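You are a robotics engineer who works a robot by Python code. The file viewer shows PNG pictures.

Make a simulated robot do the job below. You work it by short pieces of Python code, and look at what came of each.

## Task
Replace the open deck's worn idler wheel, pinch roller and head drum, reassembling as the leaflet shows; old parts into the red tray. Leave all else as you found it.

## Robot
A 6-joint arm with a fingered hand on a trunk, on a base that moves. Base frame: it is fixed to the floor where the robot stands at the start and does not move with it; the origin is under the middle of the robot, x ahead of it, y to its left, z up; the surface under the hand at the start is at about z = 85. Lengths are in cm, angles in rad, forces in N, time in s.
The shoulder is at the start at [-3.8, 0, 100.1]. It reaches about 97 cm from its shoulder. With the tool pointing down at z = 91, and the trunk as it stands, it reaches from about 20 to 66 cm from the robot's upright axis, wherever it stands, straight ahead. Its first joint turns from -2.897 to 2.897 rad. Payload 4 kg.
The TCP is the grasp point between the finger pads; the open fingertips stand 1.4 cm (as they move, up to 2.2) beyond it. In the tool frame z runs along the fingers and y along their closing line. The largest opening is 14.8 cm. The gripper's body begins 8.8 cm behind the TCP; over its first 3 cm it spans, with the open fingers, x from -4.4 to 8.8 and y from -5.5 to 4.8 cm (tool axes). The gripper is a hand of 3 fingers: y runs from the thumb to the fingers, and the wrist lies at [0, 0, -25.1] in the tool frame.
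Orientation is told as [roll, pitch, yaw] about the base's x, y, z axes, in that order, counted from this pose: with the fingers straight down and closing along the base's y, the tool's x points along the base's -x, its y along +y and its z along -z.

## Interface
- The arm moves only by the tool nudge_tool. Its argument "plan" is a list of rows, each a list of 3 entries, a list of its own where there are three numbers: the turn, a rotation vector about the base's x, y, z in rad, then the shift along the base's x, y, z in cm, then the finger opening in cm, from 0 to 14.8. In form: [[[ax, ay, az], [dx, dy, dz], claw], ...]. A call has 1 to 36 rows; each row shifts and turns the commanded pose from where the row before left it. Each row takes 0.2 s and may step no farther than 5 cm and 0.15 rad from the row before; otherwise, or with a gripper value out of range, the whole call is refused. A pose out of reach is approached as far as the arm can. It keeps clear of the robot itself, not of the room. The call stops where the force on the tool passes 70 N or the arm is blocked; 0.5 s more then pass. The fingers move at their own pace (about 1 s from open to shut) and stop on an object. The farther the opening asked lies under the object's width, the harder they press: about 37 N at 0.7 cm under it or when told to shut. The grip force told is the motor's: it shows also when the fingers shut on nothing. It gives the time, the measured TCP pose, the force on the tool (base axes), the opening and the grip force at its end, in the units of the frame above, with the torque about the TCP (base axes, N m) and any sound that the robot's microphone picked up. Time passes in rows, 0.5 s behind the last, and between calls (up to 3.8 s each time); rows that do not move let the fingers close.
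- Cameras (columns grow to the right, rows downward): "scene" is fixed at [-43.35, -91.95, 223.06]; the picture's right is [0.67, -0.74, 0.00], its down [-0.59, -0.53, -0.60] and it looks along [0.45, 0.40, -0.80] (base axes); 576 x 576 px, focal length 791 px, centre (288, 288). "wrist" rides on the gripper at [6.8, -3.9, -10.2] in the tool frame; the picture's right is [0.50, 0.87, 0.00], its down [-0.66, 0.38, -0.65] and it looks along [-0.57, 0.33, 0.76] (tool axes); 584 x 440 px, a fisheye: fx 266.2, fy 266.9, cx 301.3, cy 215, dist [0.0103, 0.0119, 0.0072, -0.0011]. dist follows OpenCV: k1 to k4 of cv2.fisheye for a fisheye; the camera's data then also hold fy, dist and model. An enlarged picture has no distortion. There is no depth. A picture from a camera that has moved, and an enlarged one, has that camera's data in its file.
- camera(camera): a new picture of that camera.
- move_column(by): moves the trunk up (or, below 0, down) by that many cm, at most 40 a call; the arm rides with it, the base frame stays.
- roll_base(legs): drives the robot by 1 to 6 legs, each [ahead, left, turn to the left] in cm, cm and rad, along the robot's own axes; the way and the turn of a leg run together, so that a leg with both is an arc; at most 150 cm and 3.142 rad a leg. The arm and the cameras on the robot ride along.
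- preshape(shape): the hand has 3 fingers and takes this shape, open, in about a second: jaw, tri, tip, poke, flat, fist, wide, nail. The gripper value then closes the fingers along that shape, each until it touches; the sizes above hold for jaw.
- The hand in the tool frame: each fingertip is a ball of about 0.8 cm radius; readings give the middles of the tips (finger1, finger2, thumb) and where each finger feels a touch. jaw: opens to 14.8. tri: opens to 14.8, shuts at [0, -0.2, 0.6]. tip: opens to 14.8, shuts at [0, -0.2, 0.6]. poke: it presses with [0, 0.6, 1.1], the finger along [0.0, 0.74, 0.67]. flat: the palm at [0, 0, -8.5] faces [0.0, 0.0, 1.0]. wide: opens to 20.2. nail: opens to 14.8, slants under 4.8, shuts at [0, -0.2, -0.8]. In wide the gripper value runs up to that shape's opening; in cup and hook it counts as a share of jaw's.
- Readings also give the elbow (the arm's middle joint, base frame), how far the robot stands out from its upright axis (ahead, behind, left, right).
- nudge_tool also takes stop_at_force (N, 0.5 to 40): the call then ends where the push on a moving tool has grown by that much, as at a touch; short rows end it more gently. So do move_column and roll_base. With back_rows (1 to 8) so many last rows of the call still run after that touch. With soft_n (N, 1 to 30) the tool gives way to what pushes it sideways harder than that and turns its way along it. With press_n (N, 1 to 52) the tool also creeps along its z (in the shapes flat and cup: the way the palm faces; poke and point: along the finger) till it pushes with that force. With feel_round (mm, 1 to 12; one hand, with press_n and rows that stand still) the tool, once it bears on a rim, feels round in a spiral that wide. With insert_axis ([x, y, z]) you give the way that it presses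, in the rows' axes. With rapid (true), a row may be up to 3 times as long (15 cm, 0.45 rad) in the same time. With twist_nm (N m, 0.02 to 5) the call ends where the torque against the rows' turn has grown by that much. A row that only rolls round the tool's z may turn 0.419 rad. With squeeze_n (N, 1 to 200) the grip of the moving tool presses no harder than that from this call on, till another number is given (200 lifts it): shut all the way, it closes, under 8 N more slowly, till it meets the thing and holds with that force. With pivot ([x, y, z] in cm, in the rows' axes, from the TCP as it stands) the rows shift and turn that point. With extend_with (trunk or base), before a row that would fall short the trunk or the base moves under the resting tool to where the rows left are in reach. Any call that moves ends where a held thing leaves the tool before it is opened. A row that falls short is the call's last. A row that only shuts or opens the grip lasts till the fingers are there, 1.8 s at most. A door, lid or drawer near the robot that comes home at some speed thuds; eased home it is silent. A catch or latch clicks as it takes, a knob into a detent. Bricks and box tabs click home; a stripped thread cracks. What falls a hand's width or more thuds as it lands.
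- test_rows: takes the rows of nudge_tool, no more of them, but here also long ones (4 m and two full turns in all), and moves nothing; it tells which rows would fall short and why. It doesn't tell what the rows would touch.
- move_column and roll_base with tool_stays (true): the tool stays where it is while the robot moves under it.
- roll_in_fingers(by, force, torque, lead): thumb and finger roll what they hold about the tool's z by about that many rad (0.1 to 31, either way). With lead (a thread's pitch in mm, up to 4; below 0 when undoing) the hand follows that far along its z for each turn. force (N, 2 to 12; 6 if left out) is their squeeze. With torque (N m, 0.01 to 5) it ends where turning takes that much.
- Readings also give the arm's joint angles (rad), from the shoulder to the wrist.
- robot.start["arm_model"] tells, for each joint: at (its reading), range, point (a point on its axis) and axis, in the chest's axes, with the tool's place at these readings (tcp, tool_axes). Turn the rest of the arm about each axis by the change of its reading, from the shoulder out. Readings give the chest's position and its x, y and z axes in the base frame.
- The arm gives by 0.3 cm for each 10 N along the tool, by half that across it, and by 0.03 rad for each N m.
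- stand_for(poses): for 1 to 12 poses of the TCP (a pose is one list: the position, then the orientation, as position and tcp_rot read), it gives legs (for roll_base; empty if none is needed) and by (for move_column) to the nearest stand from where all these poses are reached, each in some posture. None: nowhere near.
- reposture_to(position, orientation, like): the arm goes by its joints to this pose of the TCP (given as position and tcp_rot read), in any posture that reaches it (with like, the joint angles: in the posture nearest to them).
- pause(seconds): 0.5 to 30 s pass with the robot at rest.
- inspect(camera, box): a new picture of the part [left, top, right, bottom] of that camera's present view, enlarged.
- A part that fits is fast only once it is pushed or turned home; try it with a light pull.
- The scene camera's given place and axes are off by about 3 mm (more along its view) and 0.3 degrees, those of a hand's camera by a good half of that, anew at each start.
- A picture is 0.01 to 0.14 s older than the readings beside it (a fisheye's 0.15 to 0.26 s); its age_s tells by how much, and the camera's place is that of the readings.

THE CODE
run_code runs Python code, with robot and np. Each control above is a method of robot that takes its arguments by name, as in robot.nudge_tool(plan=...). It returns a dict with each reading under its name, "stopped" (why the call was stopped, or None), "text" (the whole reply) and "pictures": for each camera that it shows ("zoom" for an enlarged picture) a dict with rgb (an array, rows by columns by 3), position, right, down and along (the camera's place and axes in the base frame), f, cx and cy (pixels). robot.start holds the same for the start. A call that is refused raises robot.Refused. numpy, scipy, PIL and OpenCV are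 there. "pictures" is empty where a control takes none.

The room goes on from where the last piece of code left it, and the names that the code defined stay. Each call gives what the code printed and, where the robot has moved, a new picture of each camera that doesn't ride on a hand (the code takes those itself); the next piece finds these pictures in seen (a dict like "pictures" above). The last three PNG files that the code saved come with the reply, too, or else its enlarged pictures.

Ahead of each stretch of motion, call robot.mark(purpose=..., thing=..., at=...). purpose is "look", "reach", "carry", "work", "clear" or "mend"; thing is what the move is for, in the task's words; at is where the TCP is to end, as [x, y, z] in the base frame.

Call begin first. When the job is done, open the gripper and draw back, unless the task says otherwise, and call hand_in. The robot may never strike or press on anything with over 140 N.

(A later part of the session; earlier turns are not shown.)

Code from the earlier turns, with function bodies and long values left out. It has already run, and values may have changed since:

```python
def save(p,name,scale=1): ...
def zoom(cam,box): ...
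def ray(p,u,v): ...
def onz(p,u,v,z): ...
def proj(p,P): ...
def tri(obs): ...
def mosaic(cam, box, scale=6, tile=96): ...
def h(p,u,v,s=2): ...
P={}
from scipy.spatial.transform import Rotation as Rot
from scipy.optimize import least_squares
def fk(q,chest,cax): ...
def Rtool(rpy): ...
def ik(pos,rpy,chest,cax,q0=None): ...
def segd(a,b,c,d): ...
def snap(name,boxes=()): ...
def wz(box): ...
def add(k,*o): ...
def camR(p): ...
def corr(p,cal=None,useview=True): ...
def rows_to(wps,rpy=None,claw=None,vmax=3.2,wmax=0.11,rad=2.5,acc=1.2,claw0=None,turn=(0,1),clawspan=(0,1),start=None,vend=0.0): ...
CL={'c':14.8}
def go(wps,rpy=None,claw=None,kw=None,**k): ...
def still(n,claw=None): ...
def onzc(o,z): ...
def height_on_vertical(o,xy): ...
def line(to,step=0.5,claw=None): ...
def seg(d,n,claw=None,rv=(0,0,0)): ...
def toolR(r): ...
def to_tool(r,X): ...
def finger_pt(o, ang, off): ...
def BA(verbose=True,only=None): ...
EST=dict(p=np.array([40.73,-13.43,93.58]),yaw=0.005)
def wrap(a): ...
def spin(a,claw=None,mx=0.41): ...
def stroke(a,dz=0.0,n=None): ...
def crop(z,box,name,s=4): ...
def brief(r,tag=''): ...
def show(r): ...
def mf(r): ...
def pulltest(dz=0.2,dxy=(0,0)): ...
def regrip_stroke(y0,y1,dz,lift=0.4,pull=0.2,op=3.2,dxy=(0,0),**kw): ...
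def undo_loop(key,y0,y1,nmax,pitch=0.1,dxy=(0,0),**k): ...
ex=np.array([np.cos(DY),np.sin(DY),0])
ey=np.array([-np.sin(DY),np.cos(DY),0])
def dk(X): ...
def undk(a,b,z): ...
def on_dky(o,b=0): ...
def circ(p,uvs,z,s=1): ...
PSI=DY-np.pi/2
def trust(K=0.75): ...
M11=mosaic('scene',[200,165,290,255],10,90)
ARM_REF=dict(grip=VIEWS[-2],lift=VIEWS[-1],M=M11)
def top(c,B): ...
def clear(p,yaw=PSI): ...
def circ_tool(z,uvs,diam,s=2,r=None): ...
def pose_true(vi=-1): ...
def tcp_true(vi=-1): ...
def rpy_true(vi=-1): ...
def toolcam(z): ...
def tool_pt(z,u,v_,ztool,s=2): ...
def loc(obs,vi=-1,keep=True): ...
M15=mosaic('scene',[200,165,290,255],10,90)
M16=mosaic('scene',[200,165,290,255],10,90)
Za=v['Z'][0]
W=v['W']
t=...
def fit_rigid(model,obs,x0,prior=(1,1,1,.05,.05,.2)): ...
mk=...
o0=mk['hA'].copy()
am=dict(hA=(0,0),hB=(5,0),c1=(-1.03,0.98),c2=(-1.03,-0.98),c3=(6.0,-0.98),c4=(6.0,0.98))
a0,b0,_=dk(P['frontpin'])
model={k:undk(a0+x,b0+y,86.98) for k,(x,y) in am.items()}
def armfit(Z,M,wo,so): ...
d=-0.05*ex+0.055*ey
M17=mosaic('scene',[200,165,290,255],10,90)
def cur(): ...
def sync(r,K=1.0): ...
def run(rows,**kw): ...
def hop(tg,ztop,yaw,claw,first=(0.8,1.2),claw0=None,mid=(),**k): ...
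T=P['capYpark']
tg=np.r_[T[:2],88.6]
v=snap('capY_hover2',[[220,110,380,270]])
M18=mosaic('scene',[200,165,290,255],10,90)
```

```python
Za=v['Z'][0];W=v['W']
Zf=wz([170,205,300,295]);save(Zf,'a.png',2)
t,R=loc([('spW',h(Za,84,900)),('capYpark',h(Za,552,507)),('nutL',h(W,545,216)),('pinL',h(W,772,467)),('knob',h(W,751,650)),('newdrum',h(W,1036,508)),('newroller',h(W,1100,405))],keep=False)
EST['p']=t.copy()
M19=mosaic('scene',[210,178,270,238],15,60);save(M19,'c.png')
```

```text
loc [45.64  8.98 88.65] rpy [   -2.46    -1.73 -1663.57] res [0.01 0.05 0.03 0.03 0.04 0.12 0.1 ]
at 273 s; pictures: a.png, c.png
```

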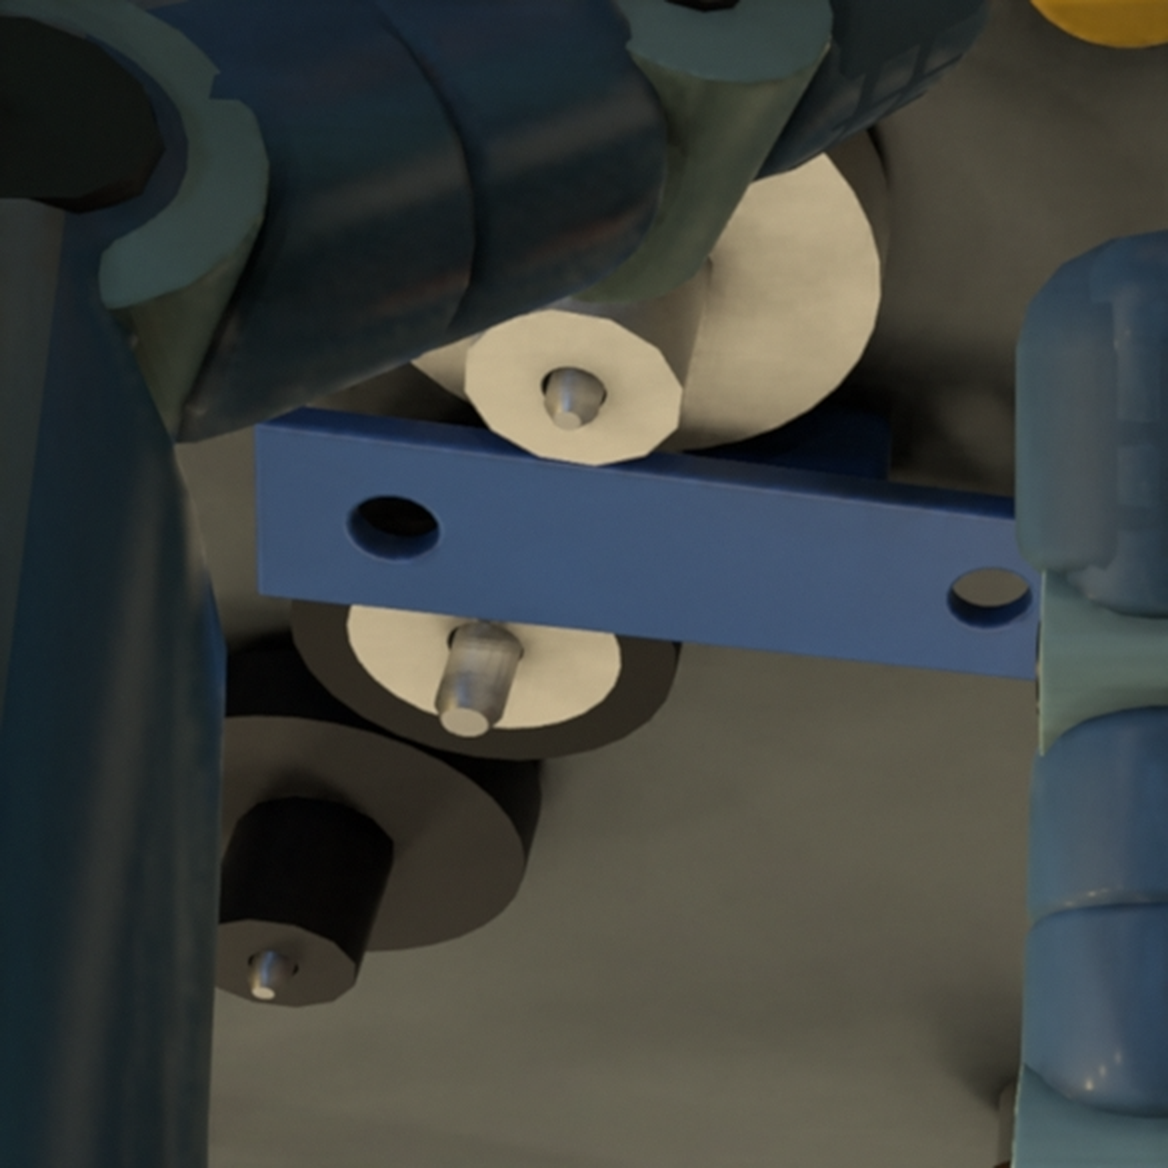

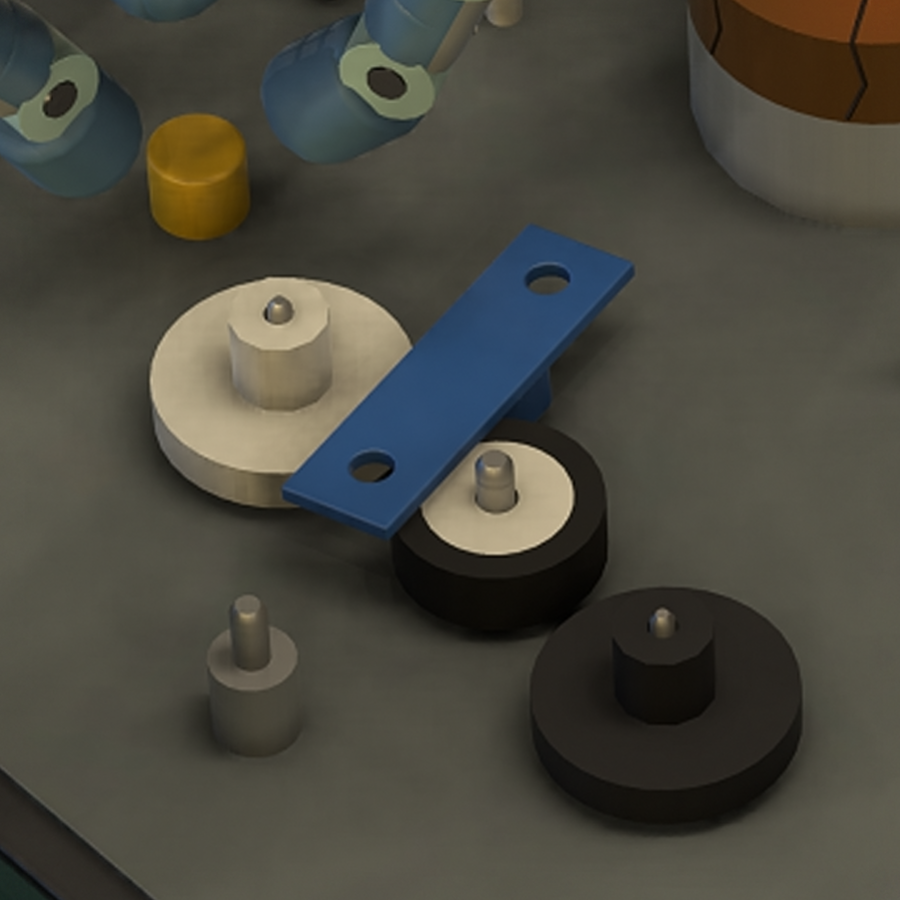

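```python
of=[(M19,372,466),h(Zf,393,527)]; orr=[(M19,547,278),h(Zf,989,598)]
for nm,o in [('front hole',of),('rear hole',orr),('c1',[(M19,282,490),h(Zf,257,423)]),('c2',[(M19,387,531),h(Zf,259,595)])]:
    t=tri(o); print(nm,t)
for z in [86.7,86.9,87.1]:
    print(z,[np.round(dk(onzc((M19,u,v),z)),2).tolist() for u,v in [(282,490),(387,531),(635,265),(531,225),(372,466),(547,278)]])
M=mosaic('scene',[200,165,290,255],10,90); save(M,'m.png')
p=robot.camera(camera='wrist')['pictures']['wrist']; save(p,'w.png',2)
save(Zf,'zf.png',2)
```

```text
front hole (array([42.05,  1.71, 86.87]), [0.030851144458672403, 0.03085114445866582])
rear hole (array([46.92,  2.66, 86.62]), [0.010670350634381577, 0.010670350634378907])
c1 (array([40.81,  2.43, 86.82]), [0.05648609263288571, 0.056486092632895474])
c2 (array([41.19,  0.52, 86.97]), [0.047454757255656975, 0.04745475725566032])
86.7 [[-0.91, 2.36, 86.7], [-0.28, 0.59, 86.7], [6.31, 2.22, 86.7], [5.68, 3.99, 86.7], [0.45, 1.79, 86.7], [5.11, 2.95, 86.7]]
86.9 [[-1.02, 2.21, 86.9], [-0.39, 0.45, 86.9], [6.19, 2.07, 86.9], [5.56, 3.84, 86.9], [0.33, 1.64, 86.9], [4.99, 2.8, 86.9]]
87.1 [[-1.13, 2.07, 87.1], [-0.5, 0.3, 87.1], [6.07, 1.92, 87.1], [5.44, 3.69, 87.1], [0.22, 1.5, 87.1], [4.87, 2.66, 87.1]]
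at 273 s; pictures: m.png, w.png, zf.png
```

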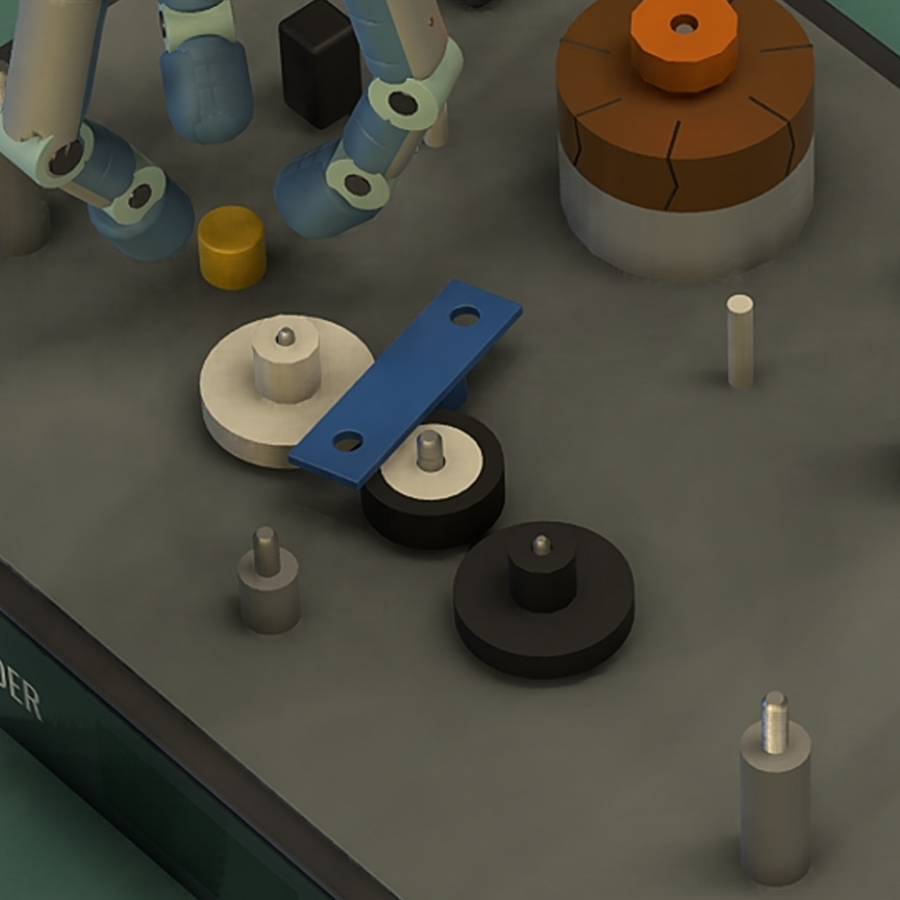

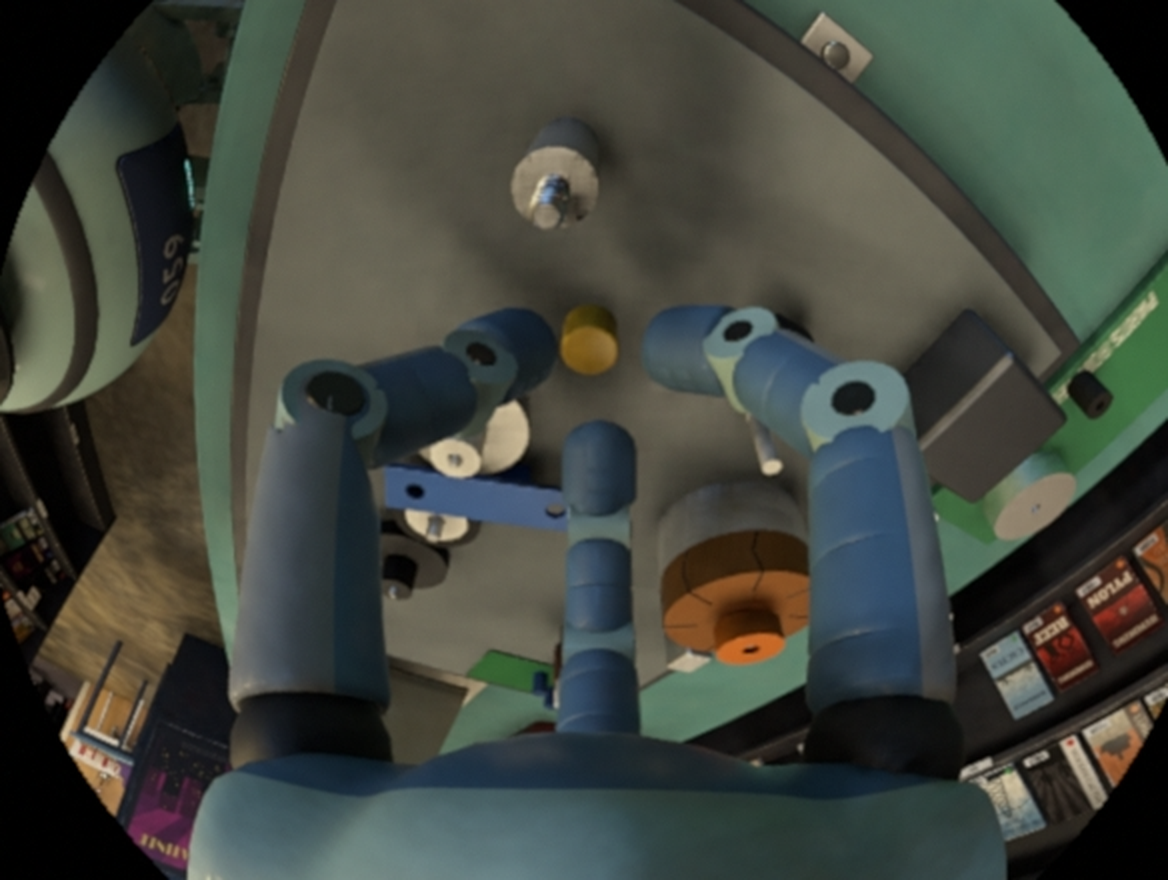

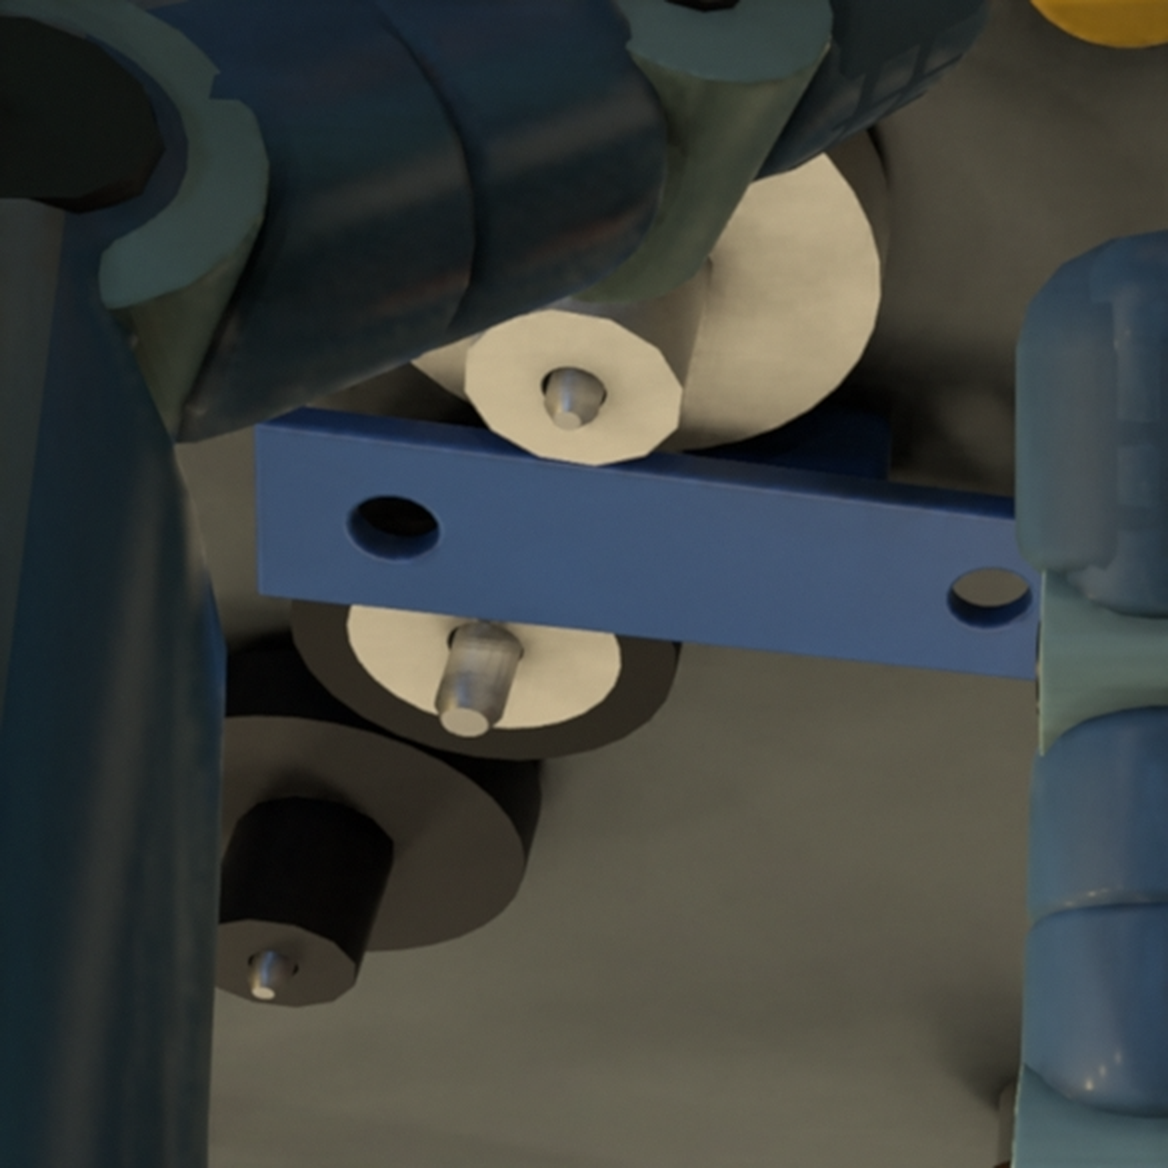

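```python
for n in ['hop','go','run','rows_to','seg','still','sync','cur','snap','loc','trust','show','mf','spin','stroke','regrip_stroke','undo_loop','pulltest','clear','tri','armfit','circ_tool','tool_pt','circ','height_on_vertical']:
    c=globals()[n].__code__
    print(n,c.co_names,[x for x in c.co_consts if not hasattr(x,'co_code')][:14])
p=robot.camera(camera='scene')['pictures']['scene']; save(p,'s.png',2)
for X in [(71,-7,80.1),(66,-7,80.1),(76,-7,80.1),(71,-14,80.1),(71,0,80.1)]: print(X,np.round(proj(p,np.array(X))*2))
M=mosaic('scene',[250,90,400,240],6,75); save(M,'m.png')
```

```text
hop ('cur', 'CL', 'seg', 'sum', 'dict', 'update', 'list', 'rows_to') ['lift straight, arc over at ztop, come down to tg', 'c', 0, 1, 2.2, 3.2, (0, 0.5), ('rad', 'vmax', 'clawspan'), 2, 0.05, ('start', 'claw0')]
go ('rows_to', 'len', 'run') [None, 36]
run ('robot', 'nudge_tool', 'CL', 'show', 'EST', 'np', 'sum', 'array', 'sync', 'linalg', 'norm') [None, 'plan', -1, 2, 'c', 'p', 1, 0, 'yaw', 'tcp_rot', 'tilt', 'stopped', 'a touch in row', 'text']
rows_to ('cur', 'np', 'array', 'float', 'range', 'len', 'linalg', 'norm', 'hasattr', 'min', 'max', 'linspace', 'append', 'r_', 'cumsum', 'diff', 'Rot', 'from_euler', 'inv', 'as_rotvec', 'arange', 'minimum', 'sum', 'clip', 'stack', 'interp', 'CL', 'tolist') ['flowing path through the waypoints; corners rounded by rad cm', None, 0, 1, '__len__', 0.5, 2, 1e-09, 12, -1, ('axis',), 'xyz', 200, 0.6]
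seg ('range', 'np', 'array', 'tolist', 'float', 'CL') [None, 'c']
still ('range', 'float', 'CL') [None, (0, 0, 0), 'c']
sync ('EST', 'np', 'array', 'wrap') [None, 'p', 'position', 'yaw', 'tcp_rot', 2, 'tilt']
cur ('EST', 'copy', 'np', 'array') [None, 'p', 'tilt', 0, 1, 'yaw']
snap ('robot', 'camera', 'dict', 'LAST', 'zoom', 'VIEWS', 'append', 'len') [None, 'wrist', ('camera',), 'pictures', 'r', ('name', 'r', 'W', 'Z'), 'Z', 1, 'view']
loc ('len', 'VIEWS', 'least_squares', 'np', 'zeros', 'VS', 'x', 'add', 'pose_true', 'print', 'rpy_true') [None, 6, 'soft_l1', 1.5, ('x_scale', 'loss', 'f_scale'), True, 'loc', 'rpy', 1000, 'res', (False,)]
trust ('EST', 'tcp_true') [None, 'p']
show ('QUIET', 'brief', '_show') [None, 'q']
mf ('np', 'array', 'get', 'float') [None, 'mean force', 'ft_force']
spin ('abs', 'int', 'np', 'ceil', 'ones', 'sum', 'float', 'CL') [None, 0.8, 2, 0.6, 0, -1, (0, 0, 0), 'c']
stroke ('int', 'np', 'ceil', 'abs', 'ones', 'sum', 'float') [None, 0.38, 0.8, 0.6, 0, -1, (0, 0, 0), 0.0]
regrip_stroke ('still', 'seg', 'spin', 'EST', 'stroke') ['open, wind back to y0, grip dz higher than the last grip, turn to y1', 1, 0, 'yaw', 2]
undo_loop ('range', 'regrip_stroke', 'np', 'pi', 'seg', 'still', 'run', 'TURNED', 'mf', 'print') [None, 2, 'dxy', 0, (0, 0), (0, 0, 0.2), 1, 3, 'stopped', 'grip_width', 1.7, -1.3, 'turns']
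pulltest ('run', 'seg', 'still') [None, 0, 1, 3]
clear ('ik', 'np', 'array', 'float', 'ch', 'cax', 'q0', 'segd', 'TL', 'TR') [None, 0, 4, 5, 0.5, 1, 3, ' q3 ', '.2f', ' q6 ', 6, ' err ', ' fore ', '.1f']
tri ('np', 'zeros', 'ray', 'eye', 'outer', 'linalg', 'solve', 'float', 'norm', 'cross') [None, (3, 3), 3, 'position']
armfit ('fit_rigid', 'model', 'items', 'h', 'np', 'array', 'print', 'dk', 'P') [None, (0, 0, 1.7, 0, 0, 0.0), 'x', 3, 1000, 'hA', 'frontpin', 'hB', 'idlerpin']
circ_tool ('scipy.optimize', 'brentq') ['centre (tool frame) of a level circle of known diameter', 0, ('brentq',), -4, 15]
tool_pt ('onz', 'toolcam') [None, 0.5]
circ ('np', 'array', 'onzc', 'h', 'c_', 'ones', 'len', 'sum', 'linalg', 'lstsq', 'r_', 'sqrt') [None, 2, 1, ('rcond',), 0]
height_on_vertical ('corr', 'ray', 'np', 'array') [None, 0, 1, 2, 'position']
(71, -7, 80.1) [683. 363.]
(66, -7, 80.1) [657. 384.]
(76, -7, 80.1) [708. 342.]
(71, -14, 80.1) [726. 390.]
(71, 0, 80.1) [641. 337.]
at 273 s; pictures: s.png, m.png
```

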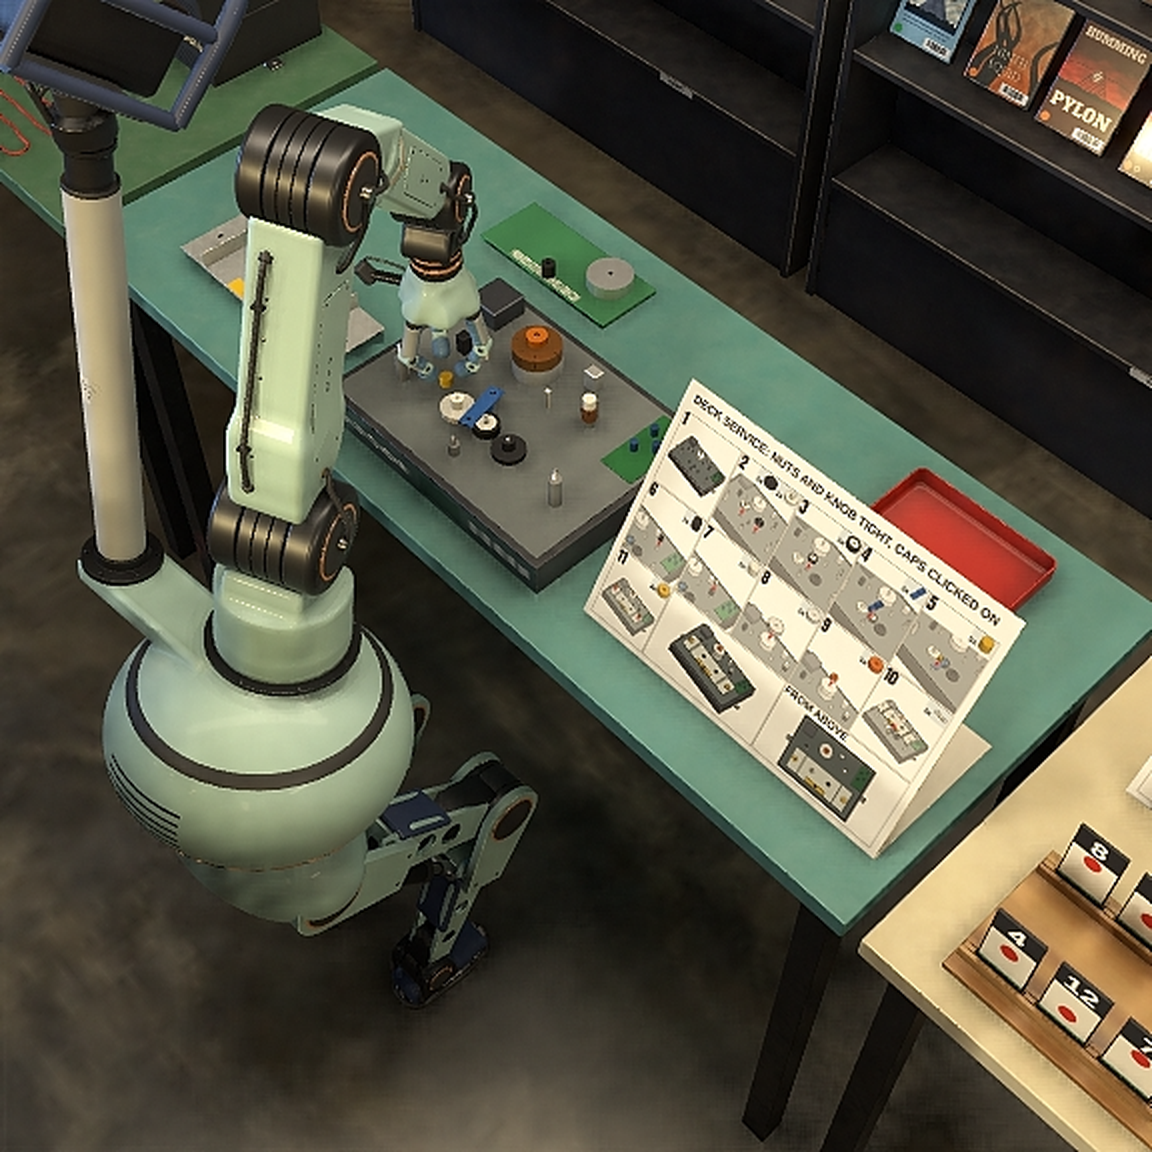

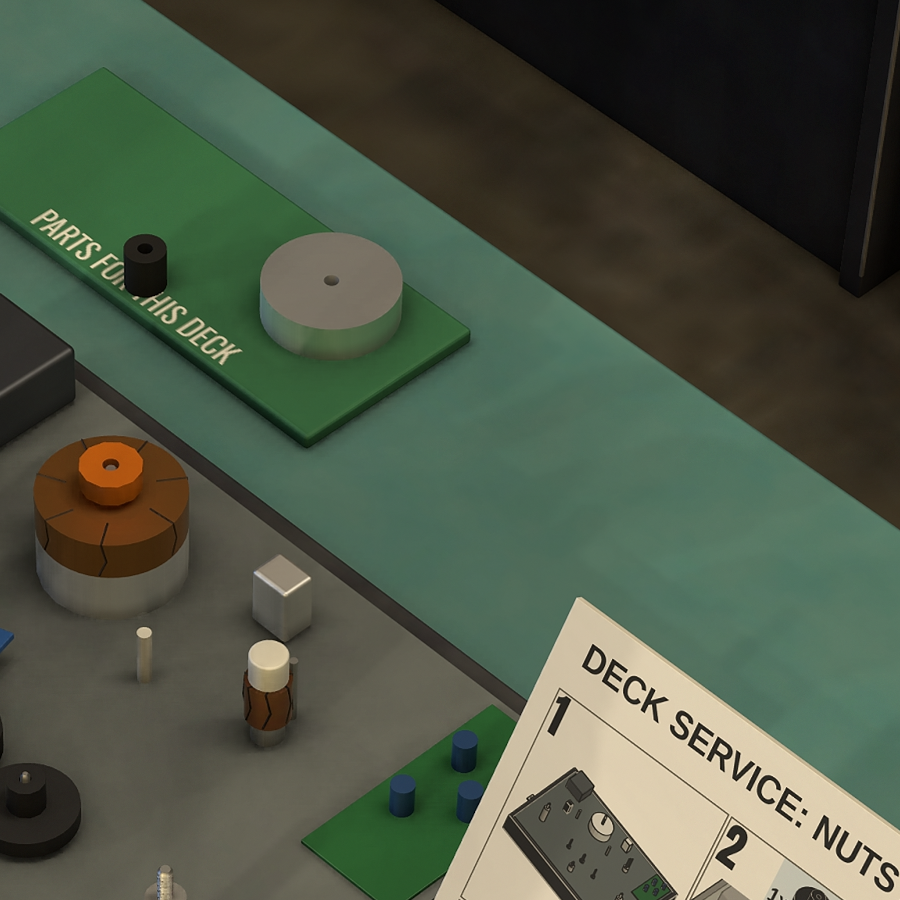

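```python
AF=np.array([42.05,1.71]); AR=np.array([46.92,2.66]); ua=(AR-AF)/np.linalg.norm(AR-AF); na=np.array([-ua[1],ua[0]])
ang=np.arctan2(ua[1],ua[0]); YA=ang-2*np.pi/3
tp=AF+2.75*ua+0.2*na
print(ang,YA,tp)
robot.mark(purpose='mend',thing='blue arm (fell upside down)',at=[float(tp[0]),float(tp[1]),88.2])
rows=rows_to([[45.5,8.0,90.4],[tp[0],tp[1]+0.6,90.4],[tp[0],tp[1],89.0]],rpy=[0,0,YA],claw=0.2,rad=1.0,vmax=2.0,clawspan=(0.1,0.7))
print(len(rows))
r=run(rows+still(2,0.2))
V=snap('armtop',[[220,130,400,310]]); save(V['Z'][0],'z.png',2)
M=mosaic('scene',[200,165,290,255],10,90); save(M,'m.png')
print(r['text'])
```

```text
0.1926525124135687 -1.9017425899796265 [44.71  2.43]
6
t 274.9 pos [44.69, 2.31, 88.86] rot [-0.001, 0.0, -1.902] F [-0.4, 0.2, -0.3] T [-0.02, -0.04, 0.0] w 0.01 g 7.0 stop None
    mean force: [-0.04, 0.11, 0.03]
    fingertips: [[0.64, 0.46, 0.72], [-0.61, 0.4, 0.66], [-0.03, -0.61, 0.72]]
    joints allow a turn about the tool's z of: [2.443, -3.491]
t: 274.9
position: [44.69, 2.31, 88.86]
tcp_rot: [-0.001, 0.0, -1.902]
ft_force: [-0.4, 0.2, -0.3]
mean force: [-0.04, 0.11, 0.03]
ft_torque: [-0.02, -0.04, 0.0]
grip_width: 0.01
grasp_force: 7.0
shape: wide
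fingertips: [[0.64, 0.46, 0.72], [-0.61, 0.4, 0.66], [-0.03, -0.61, 0.72]]
joint angles: [-0.209, -0.079, 0.0, 2.285, -0.058, 0.744, 0.578]
elbow: [19.22, -3.82, 136.98]
joints allow a turn about the tool's z of: [2.443, -3.491]
trunk travel left (down, up): [-15.0, 16.7]
robot x, y, heading: [14.72, -3.97, -0.006]
stands out: [35.3, 31.6, 34.5, 26.0]
chest position: [8.16, -4.06, 100.67]
chest axes: [[0.9806, -0.0026, -0.196], [0.0026, 1.0, 0.0], [0.196, -0.0005, 0.9806]]
at 277 s; pictures: scene, z.png, m.png
```

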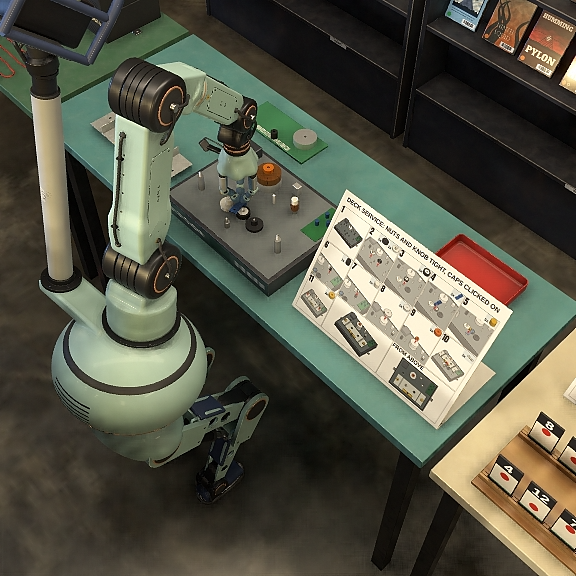

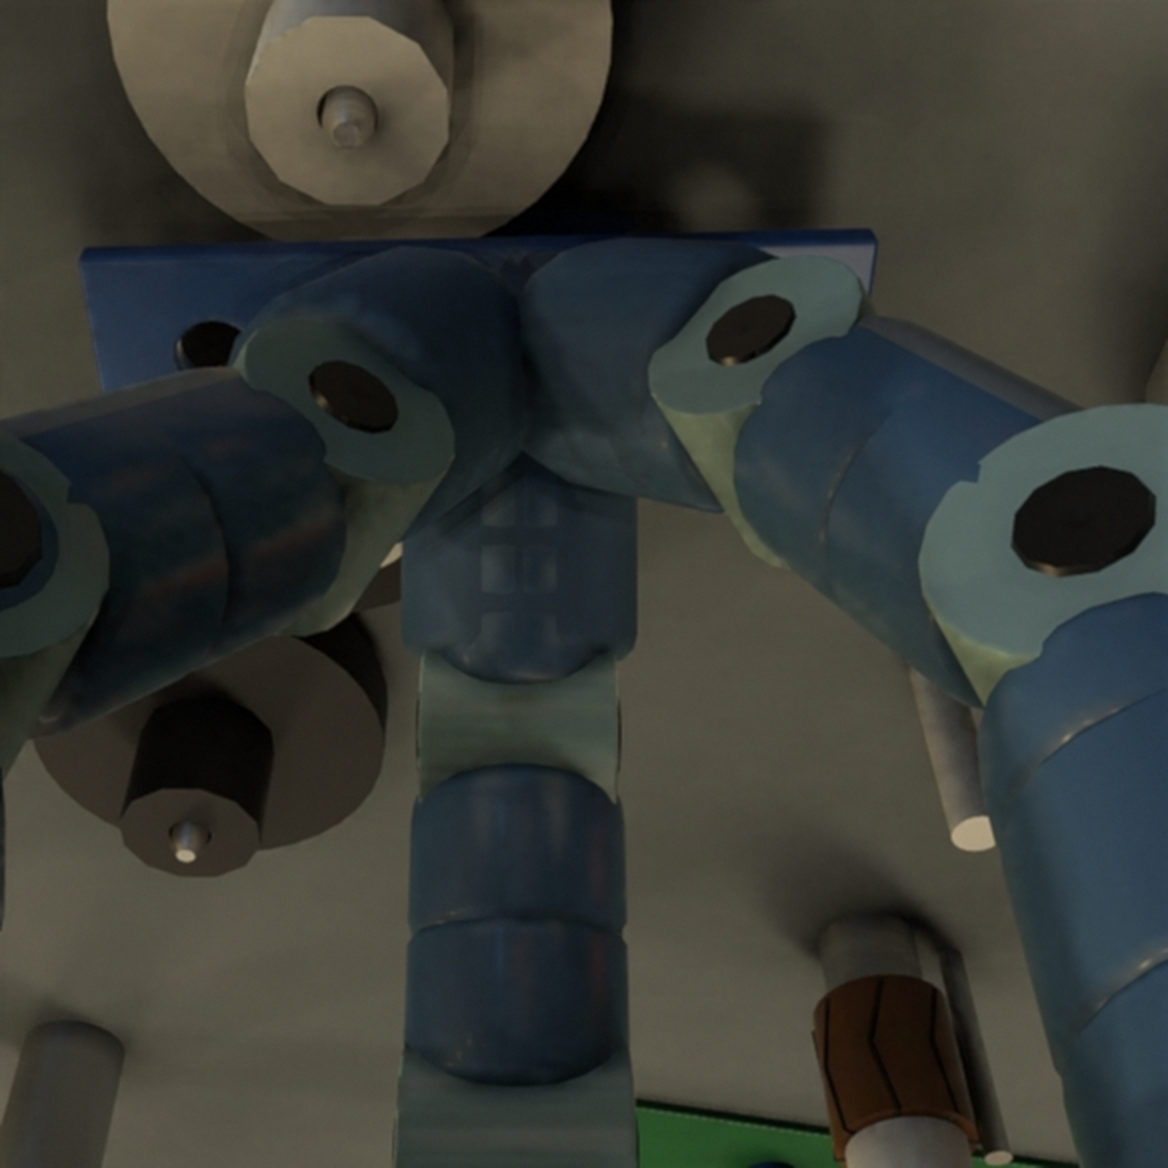

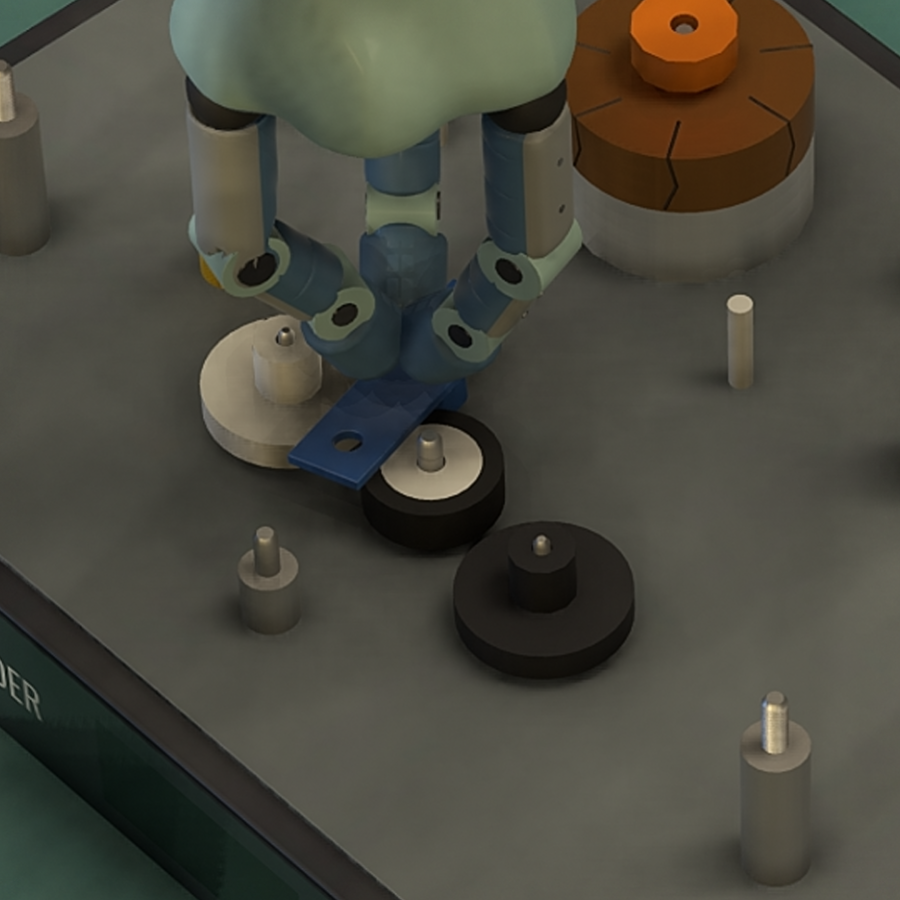

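```python
robot.mark(purpose='mend',thing='blue arm: slide clear of the reel',at=[47.85,3.0,88.25])
r=run(seg([0,0.04,-0.9],9,0.2),stop_at_force=1.5)
print(r['text'][:600])
```

```text
t 279.1 pos [44.71, 2.18, 88.36] rot [-0.001, -0.001, -1.902] F [-1.5, 0.5, 0.6] T [-0.01, -0.02, 0.02] w 0.01 g 6.7 stop stopped in row 7: the force on the tool changed by as much as was asked; the commanded pose now lies on the row's line, as far along as the tool got
    fingertips: [[0.68, 0.35, 0.72], [-0.61, 0.4, 0.66], [-0.03, -0.61, 0.72]]
    joints allow a turn about the tool's z of: [2.443, -3.491]
    stopped in row 7: the force on the tool changed by as much as was asked; the commanded pose now lies on the row's line, as far along as the tool got
t: 279.1
position: [44.71, 2.18, 88.36]
tcp_rot: [-0.001, -0.001, -1.902]
ft_force: [-1.5, 0.5, 0.6]
ft_torque: [-0.01, -0.02, 0.02]
grip_width: 0.01
grasp_force: 6.7
shape: wide
fingertips: [[0.68, 0.35, 0.72], [-0.61, 0.4, 0.66], [-0.03, -0.61, 0.72]]
joint angles: [-0.208, -0.07, 0.0, 2.292, -0.059, 0.726, 0.576]
elbow: [19.84, -3.8, 136.62]
joints allow a turn about the tool's z of: [2.443, -3.491]
trunk travel left (down, up): [-15.0, 16.7]
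robot x, y, heading: [14.72, -3.97, -0.006]
stands out: [35.3, 31.6, 34.5, 26.0]
chest position: [8.16, -4.06, 100.67]
chest axes: [[0.9806, -0.0026,
at 279 s; pictures: scene
```

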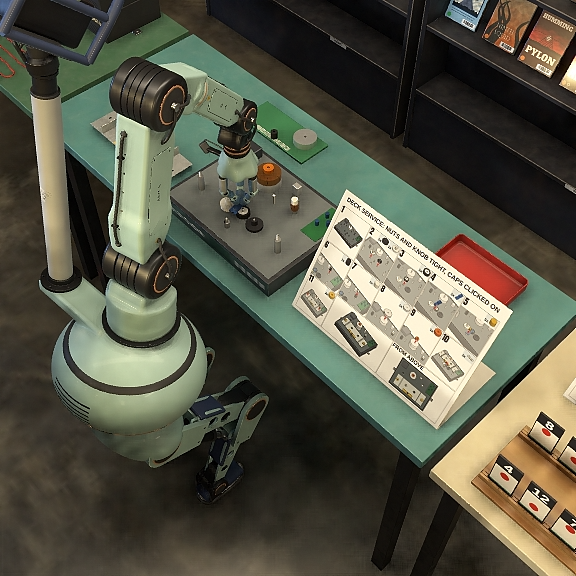

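```python
V=snap('armtop2',[[220,130,400,310]]); save(V['Z'][0],'z.png',2)
M=mosaic('scene',[215,180,275,240],15,60); save(M,'m.png')
r=robot.pause(seconds=0.5); print(r['text'][:420]); print(EST)
```

```text
t: 284.7
position: [44.72, 2.18, 88.36]
tcp_rot: [-0.001, -0.001, -1.902]
ft_force: [0.8, 0.0, 0.8]
mean force: [0.06, -0.34, 0.59]
ft_torque: [-0.01, 0.02, 0.02]
grip_width: 0.01
grasp_force: 7.5
shape: wide
fingertips: [[0.58, 0.45, 0.62], [-0.49, 0.41, 0.71], [-0.03, -0.61, 0.72]]
joint angles: [-0.208, -0.07, 0.0, 2.292, -0.059, 0.726, 0.576]
elbow: [19.84, -3.8, 136.62]
trunk travel left (down, up): [-15.0, 16.7
{'p': array([44.71,  2.18, 88.36]), 'yaw': np.float64(-1.902), 'tilt': array([-0., -0.])}
at 285 s; pictures: scene, z.png, m.png
```

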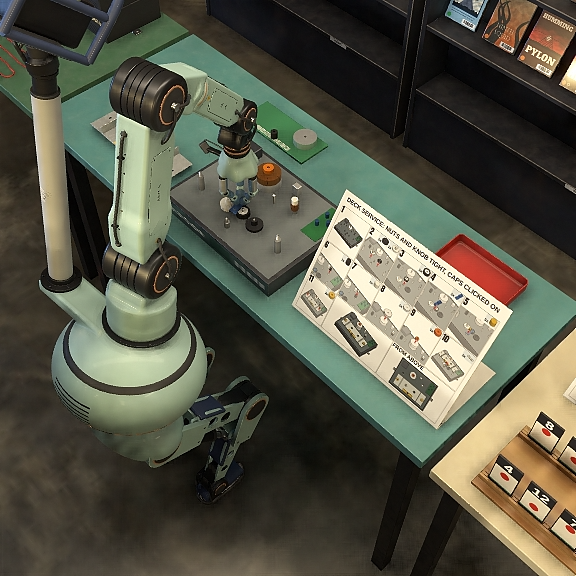

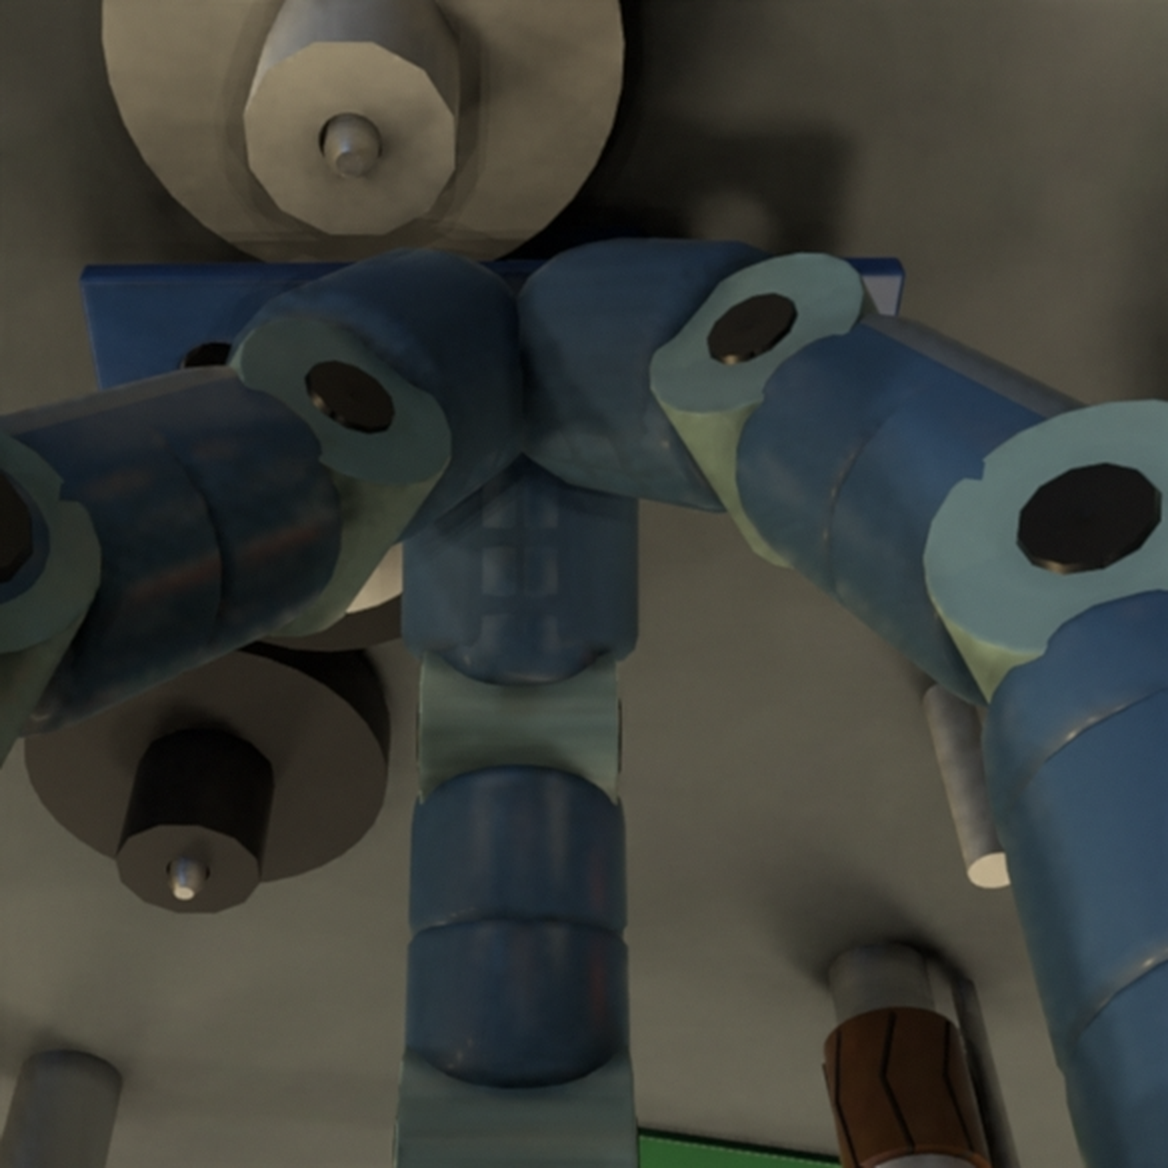

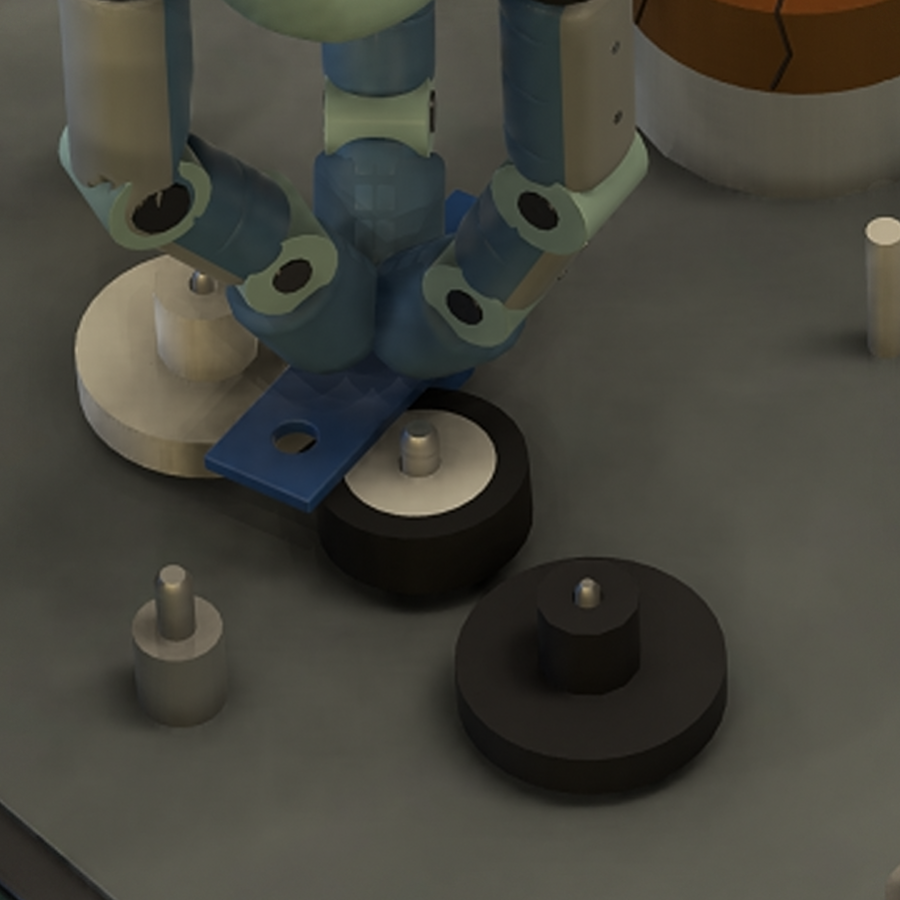

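```python
Z=V['Z'][0]
t,R=loc([('spW',h(Z,348,166)),('spB',h(Z,186,893)),('pinR',h(Z,988,871))],keep=False)
d=np.r_[ua*3.15,0]
rows=still(3,0.2)+seg(d*0.05,1,0.2)+seg(d*0.9,9,0.2)+seg(d*0.05,1,0.2)
r=run(rows,press_n=2.5)
V=snap('armdrag',[[220,130,400,310]]); save(V['Z'][0],'z.png',2)
M=mosaic('scene',[215,170,285,240],13,70); save(M,'m.png')
```

```text
loc [44.62  2.34 88.37] rpy [   -3.25     2.11 -1901.11] res [0.01 0.02 0.02]
t 290.1 pos [47.7, 2.82, 88.02] rot [-0.001, 0.0, -1.902] F [-0.4, 0.7, 0.8] T [0.0, 0.02, -0.02] w 0.01 g 6.8 stop None
    fingertips: [[0.63, 0.4, 0.76], [-0.53, 0.34, 0.68], [-0.03, -0.61, 0.72]]
    joints allow a turn about the tool's z of: [2.443, -3.491]
at 292 s; pictures: scene, z.png, m.png
```

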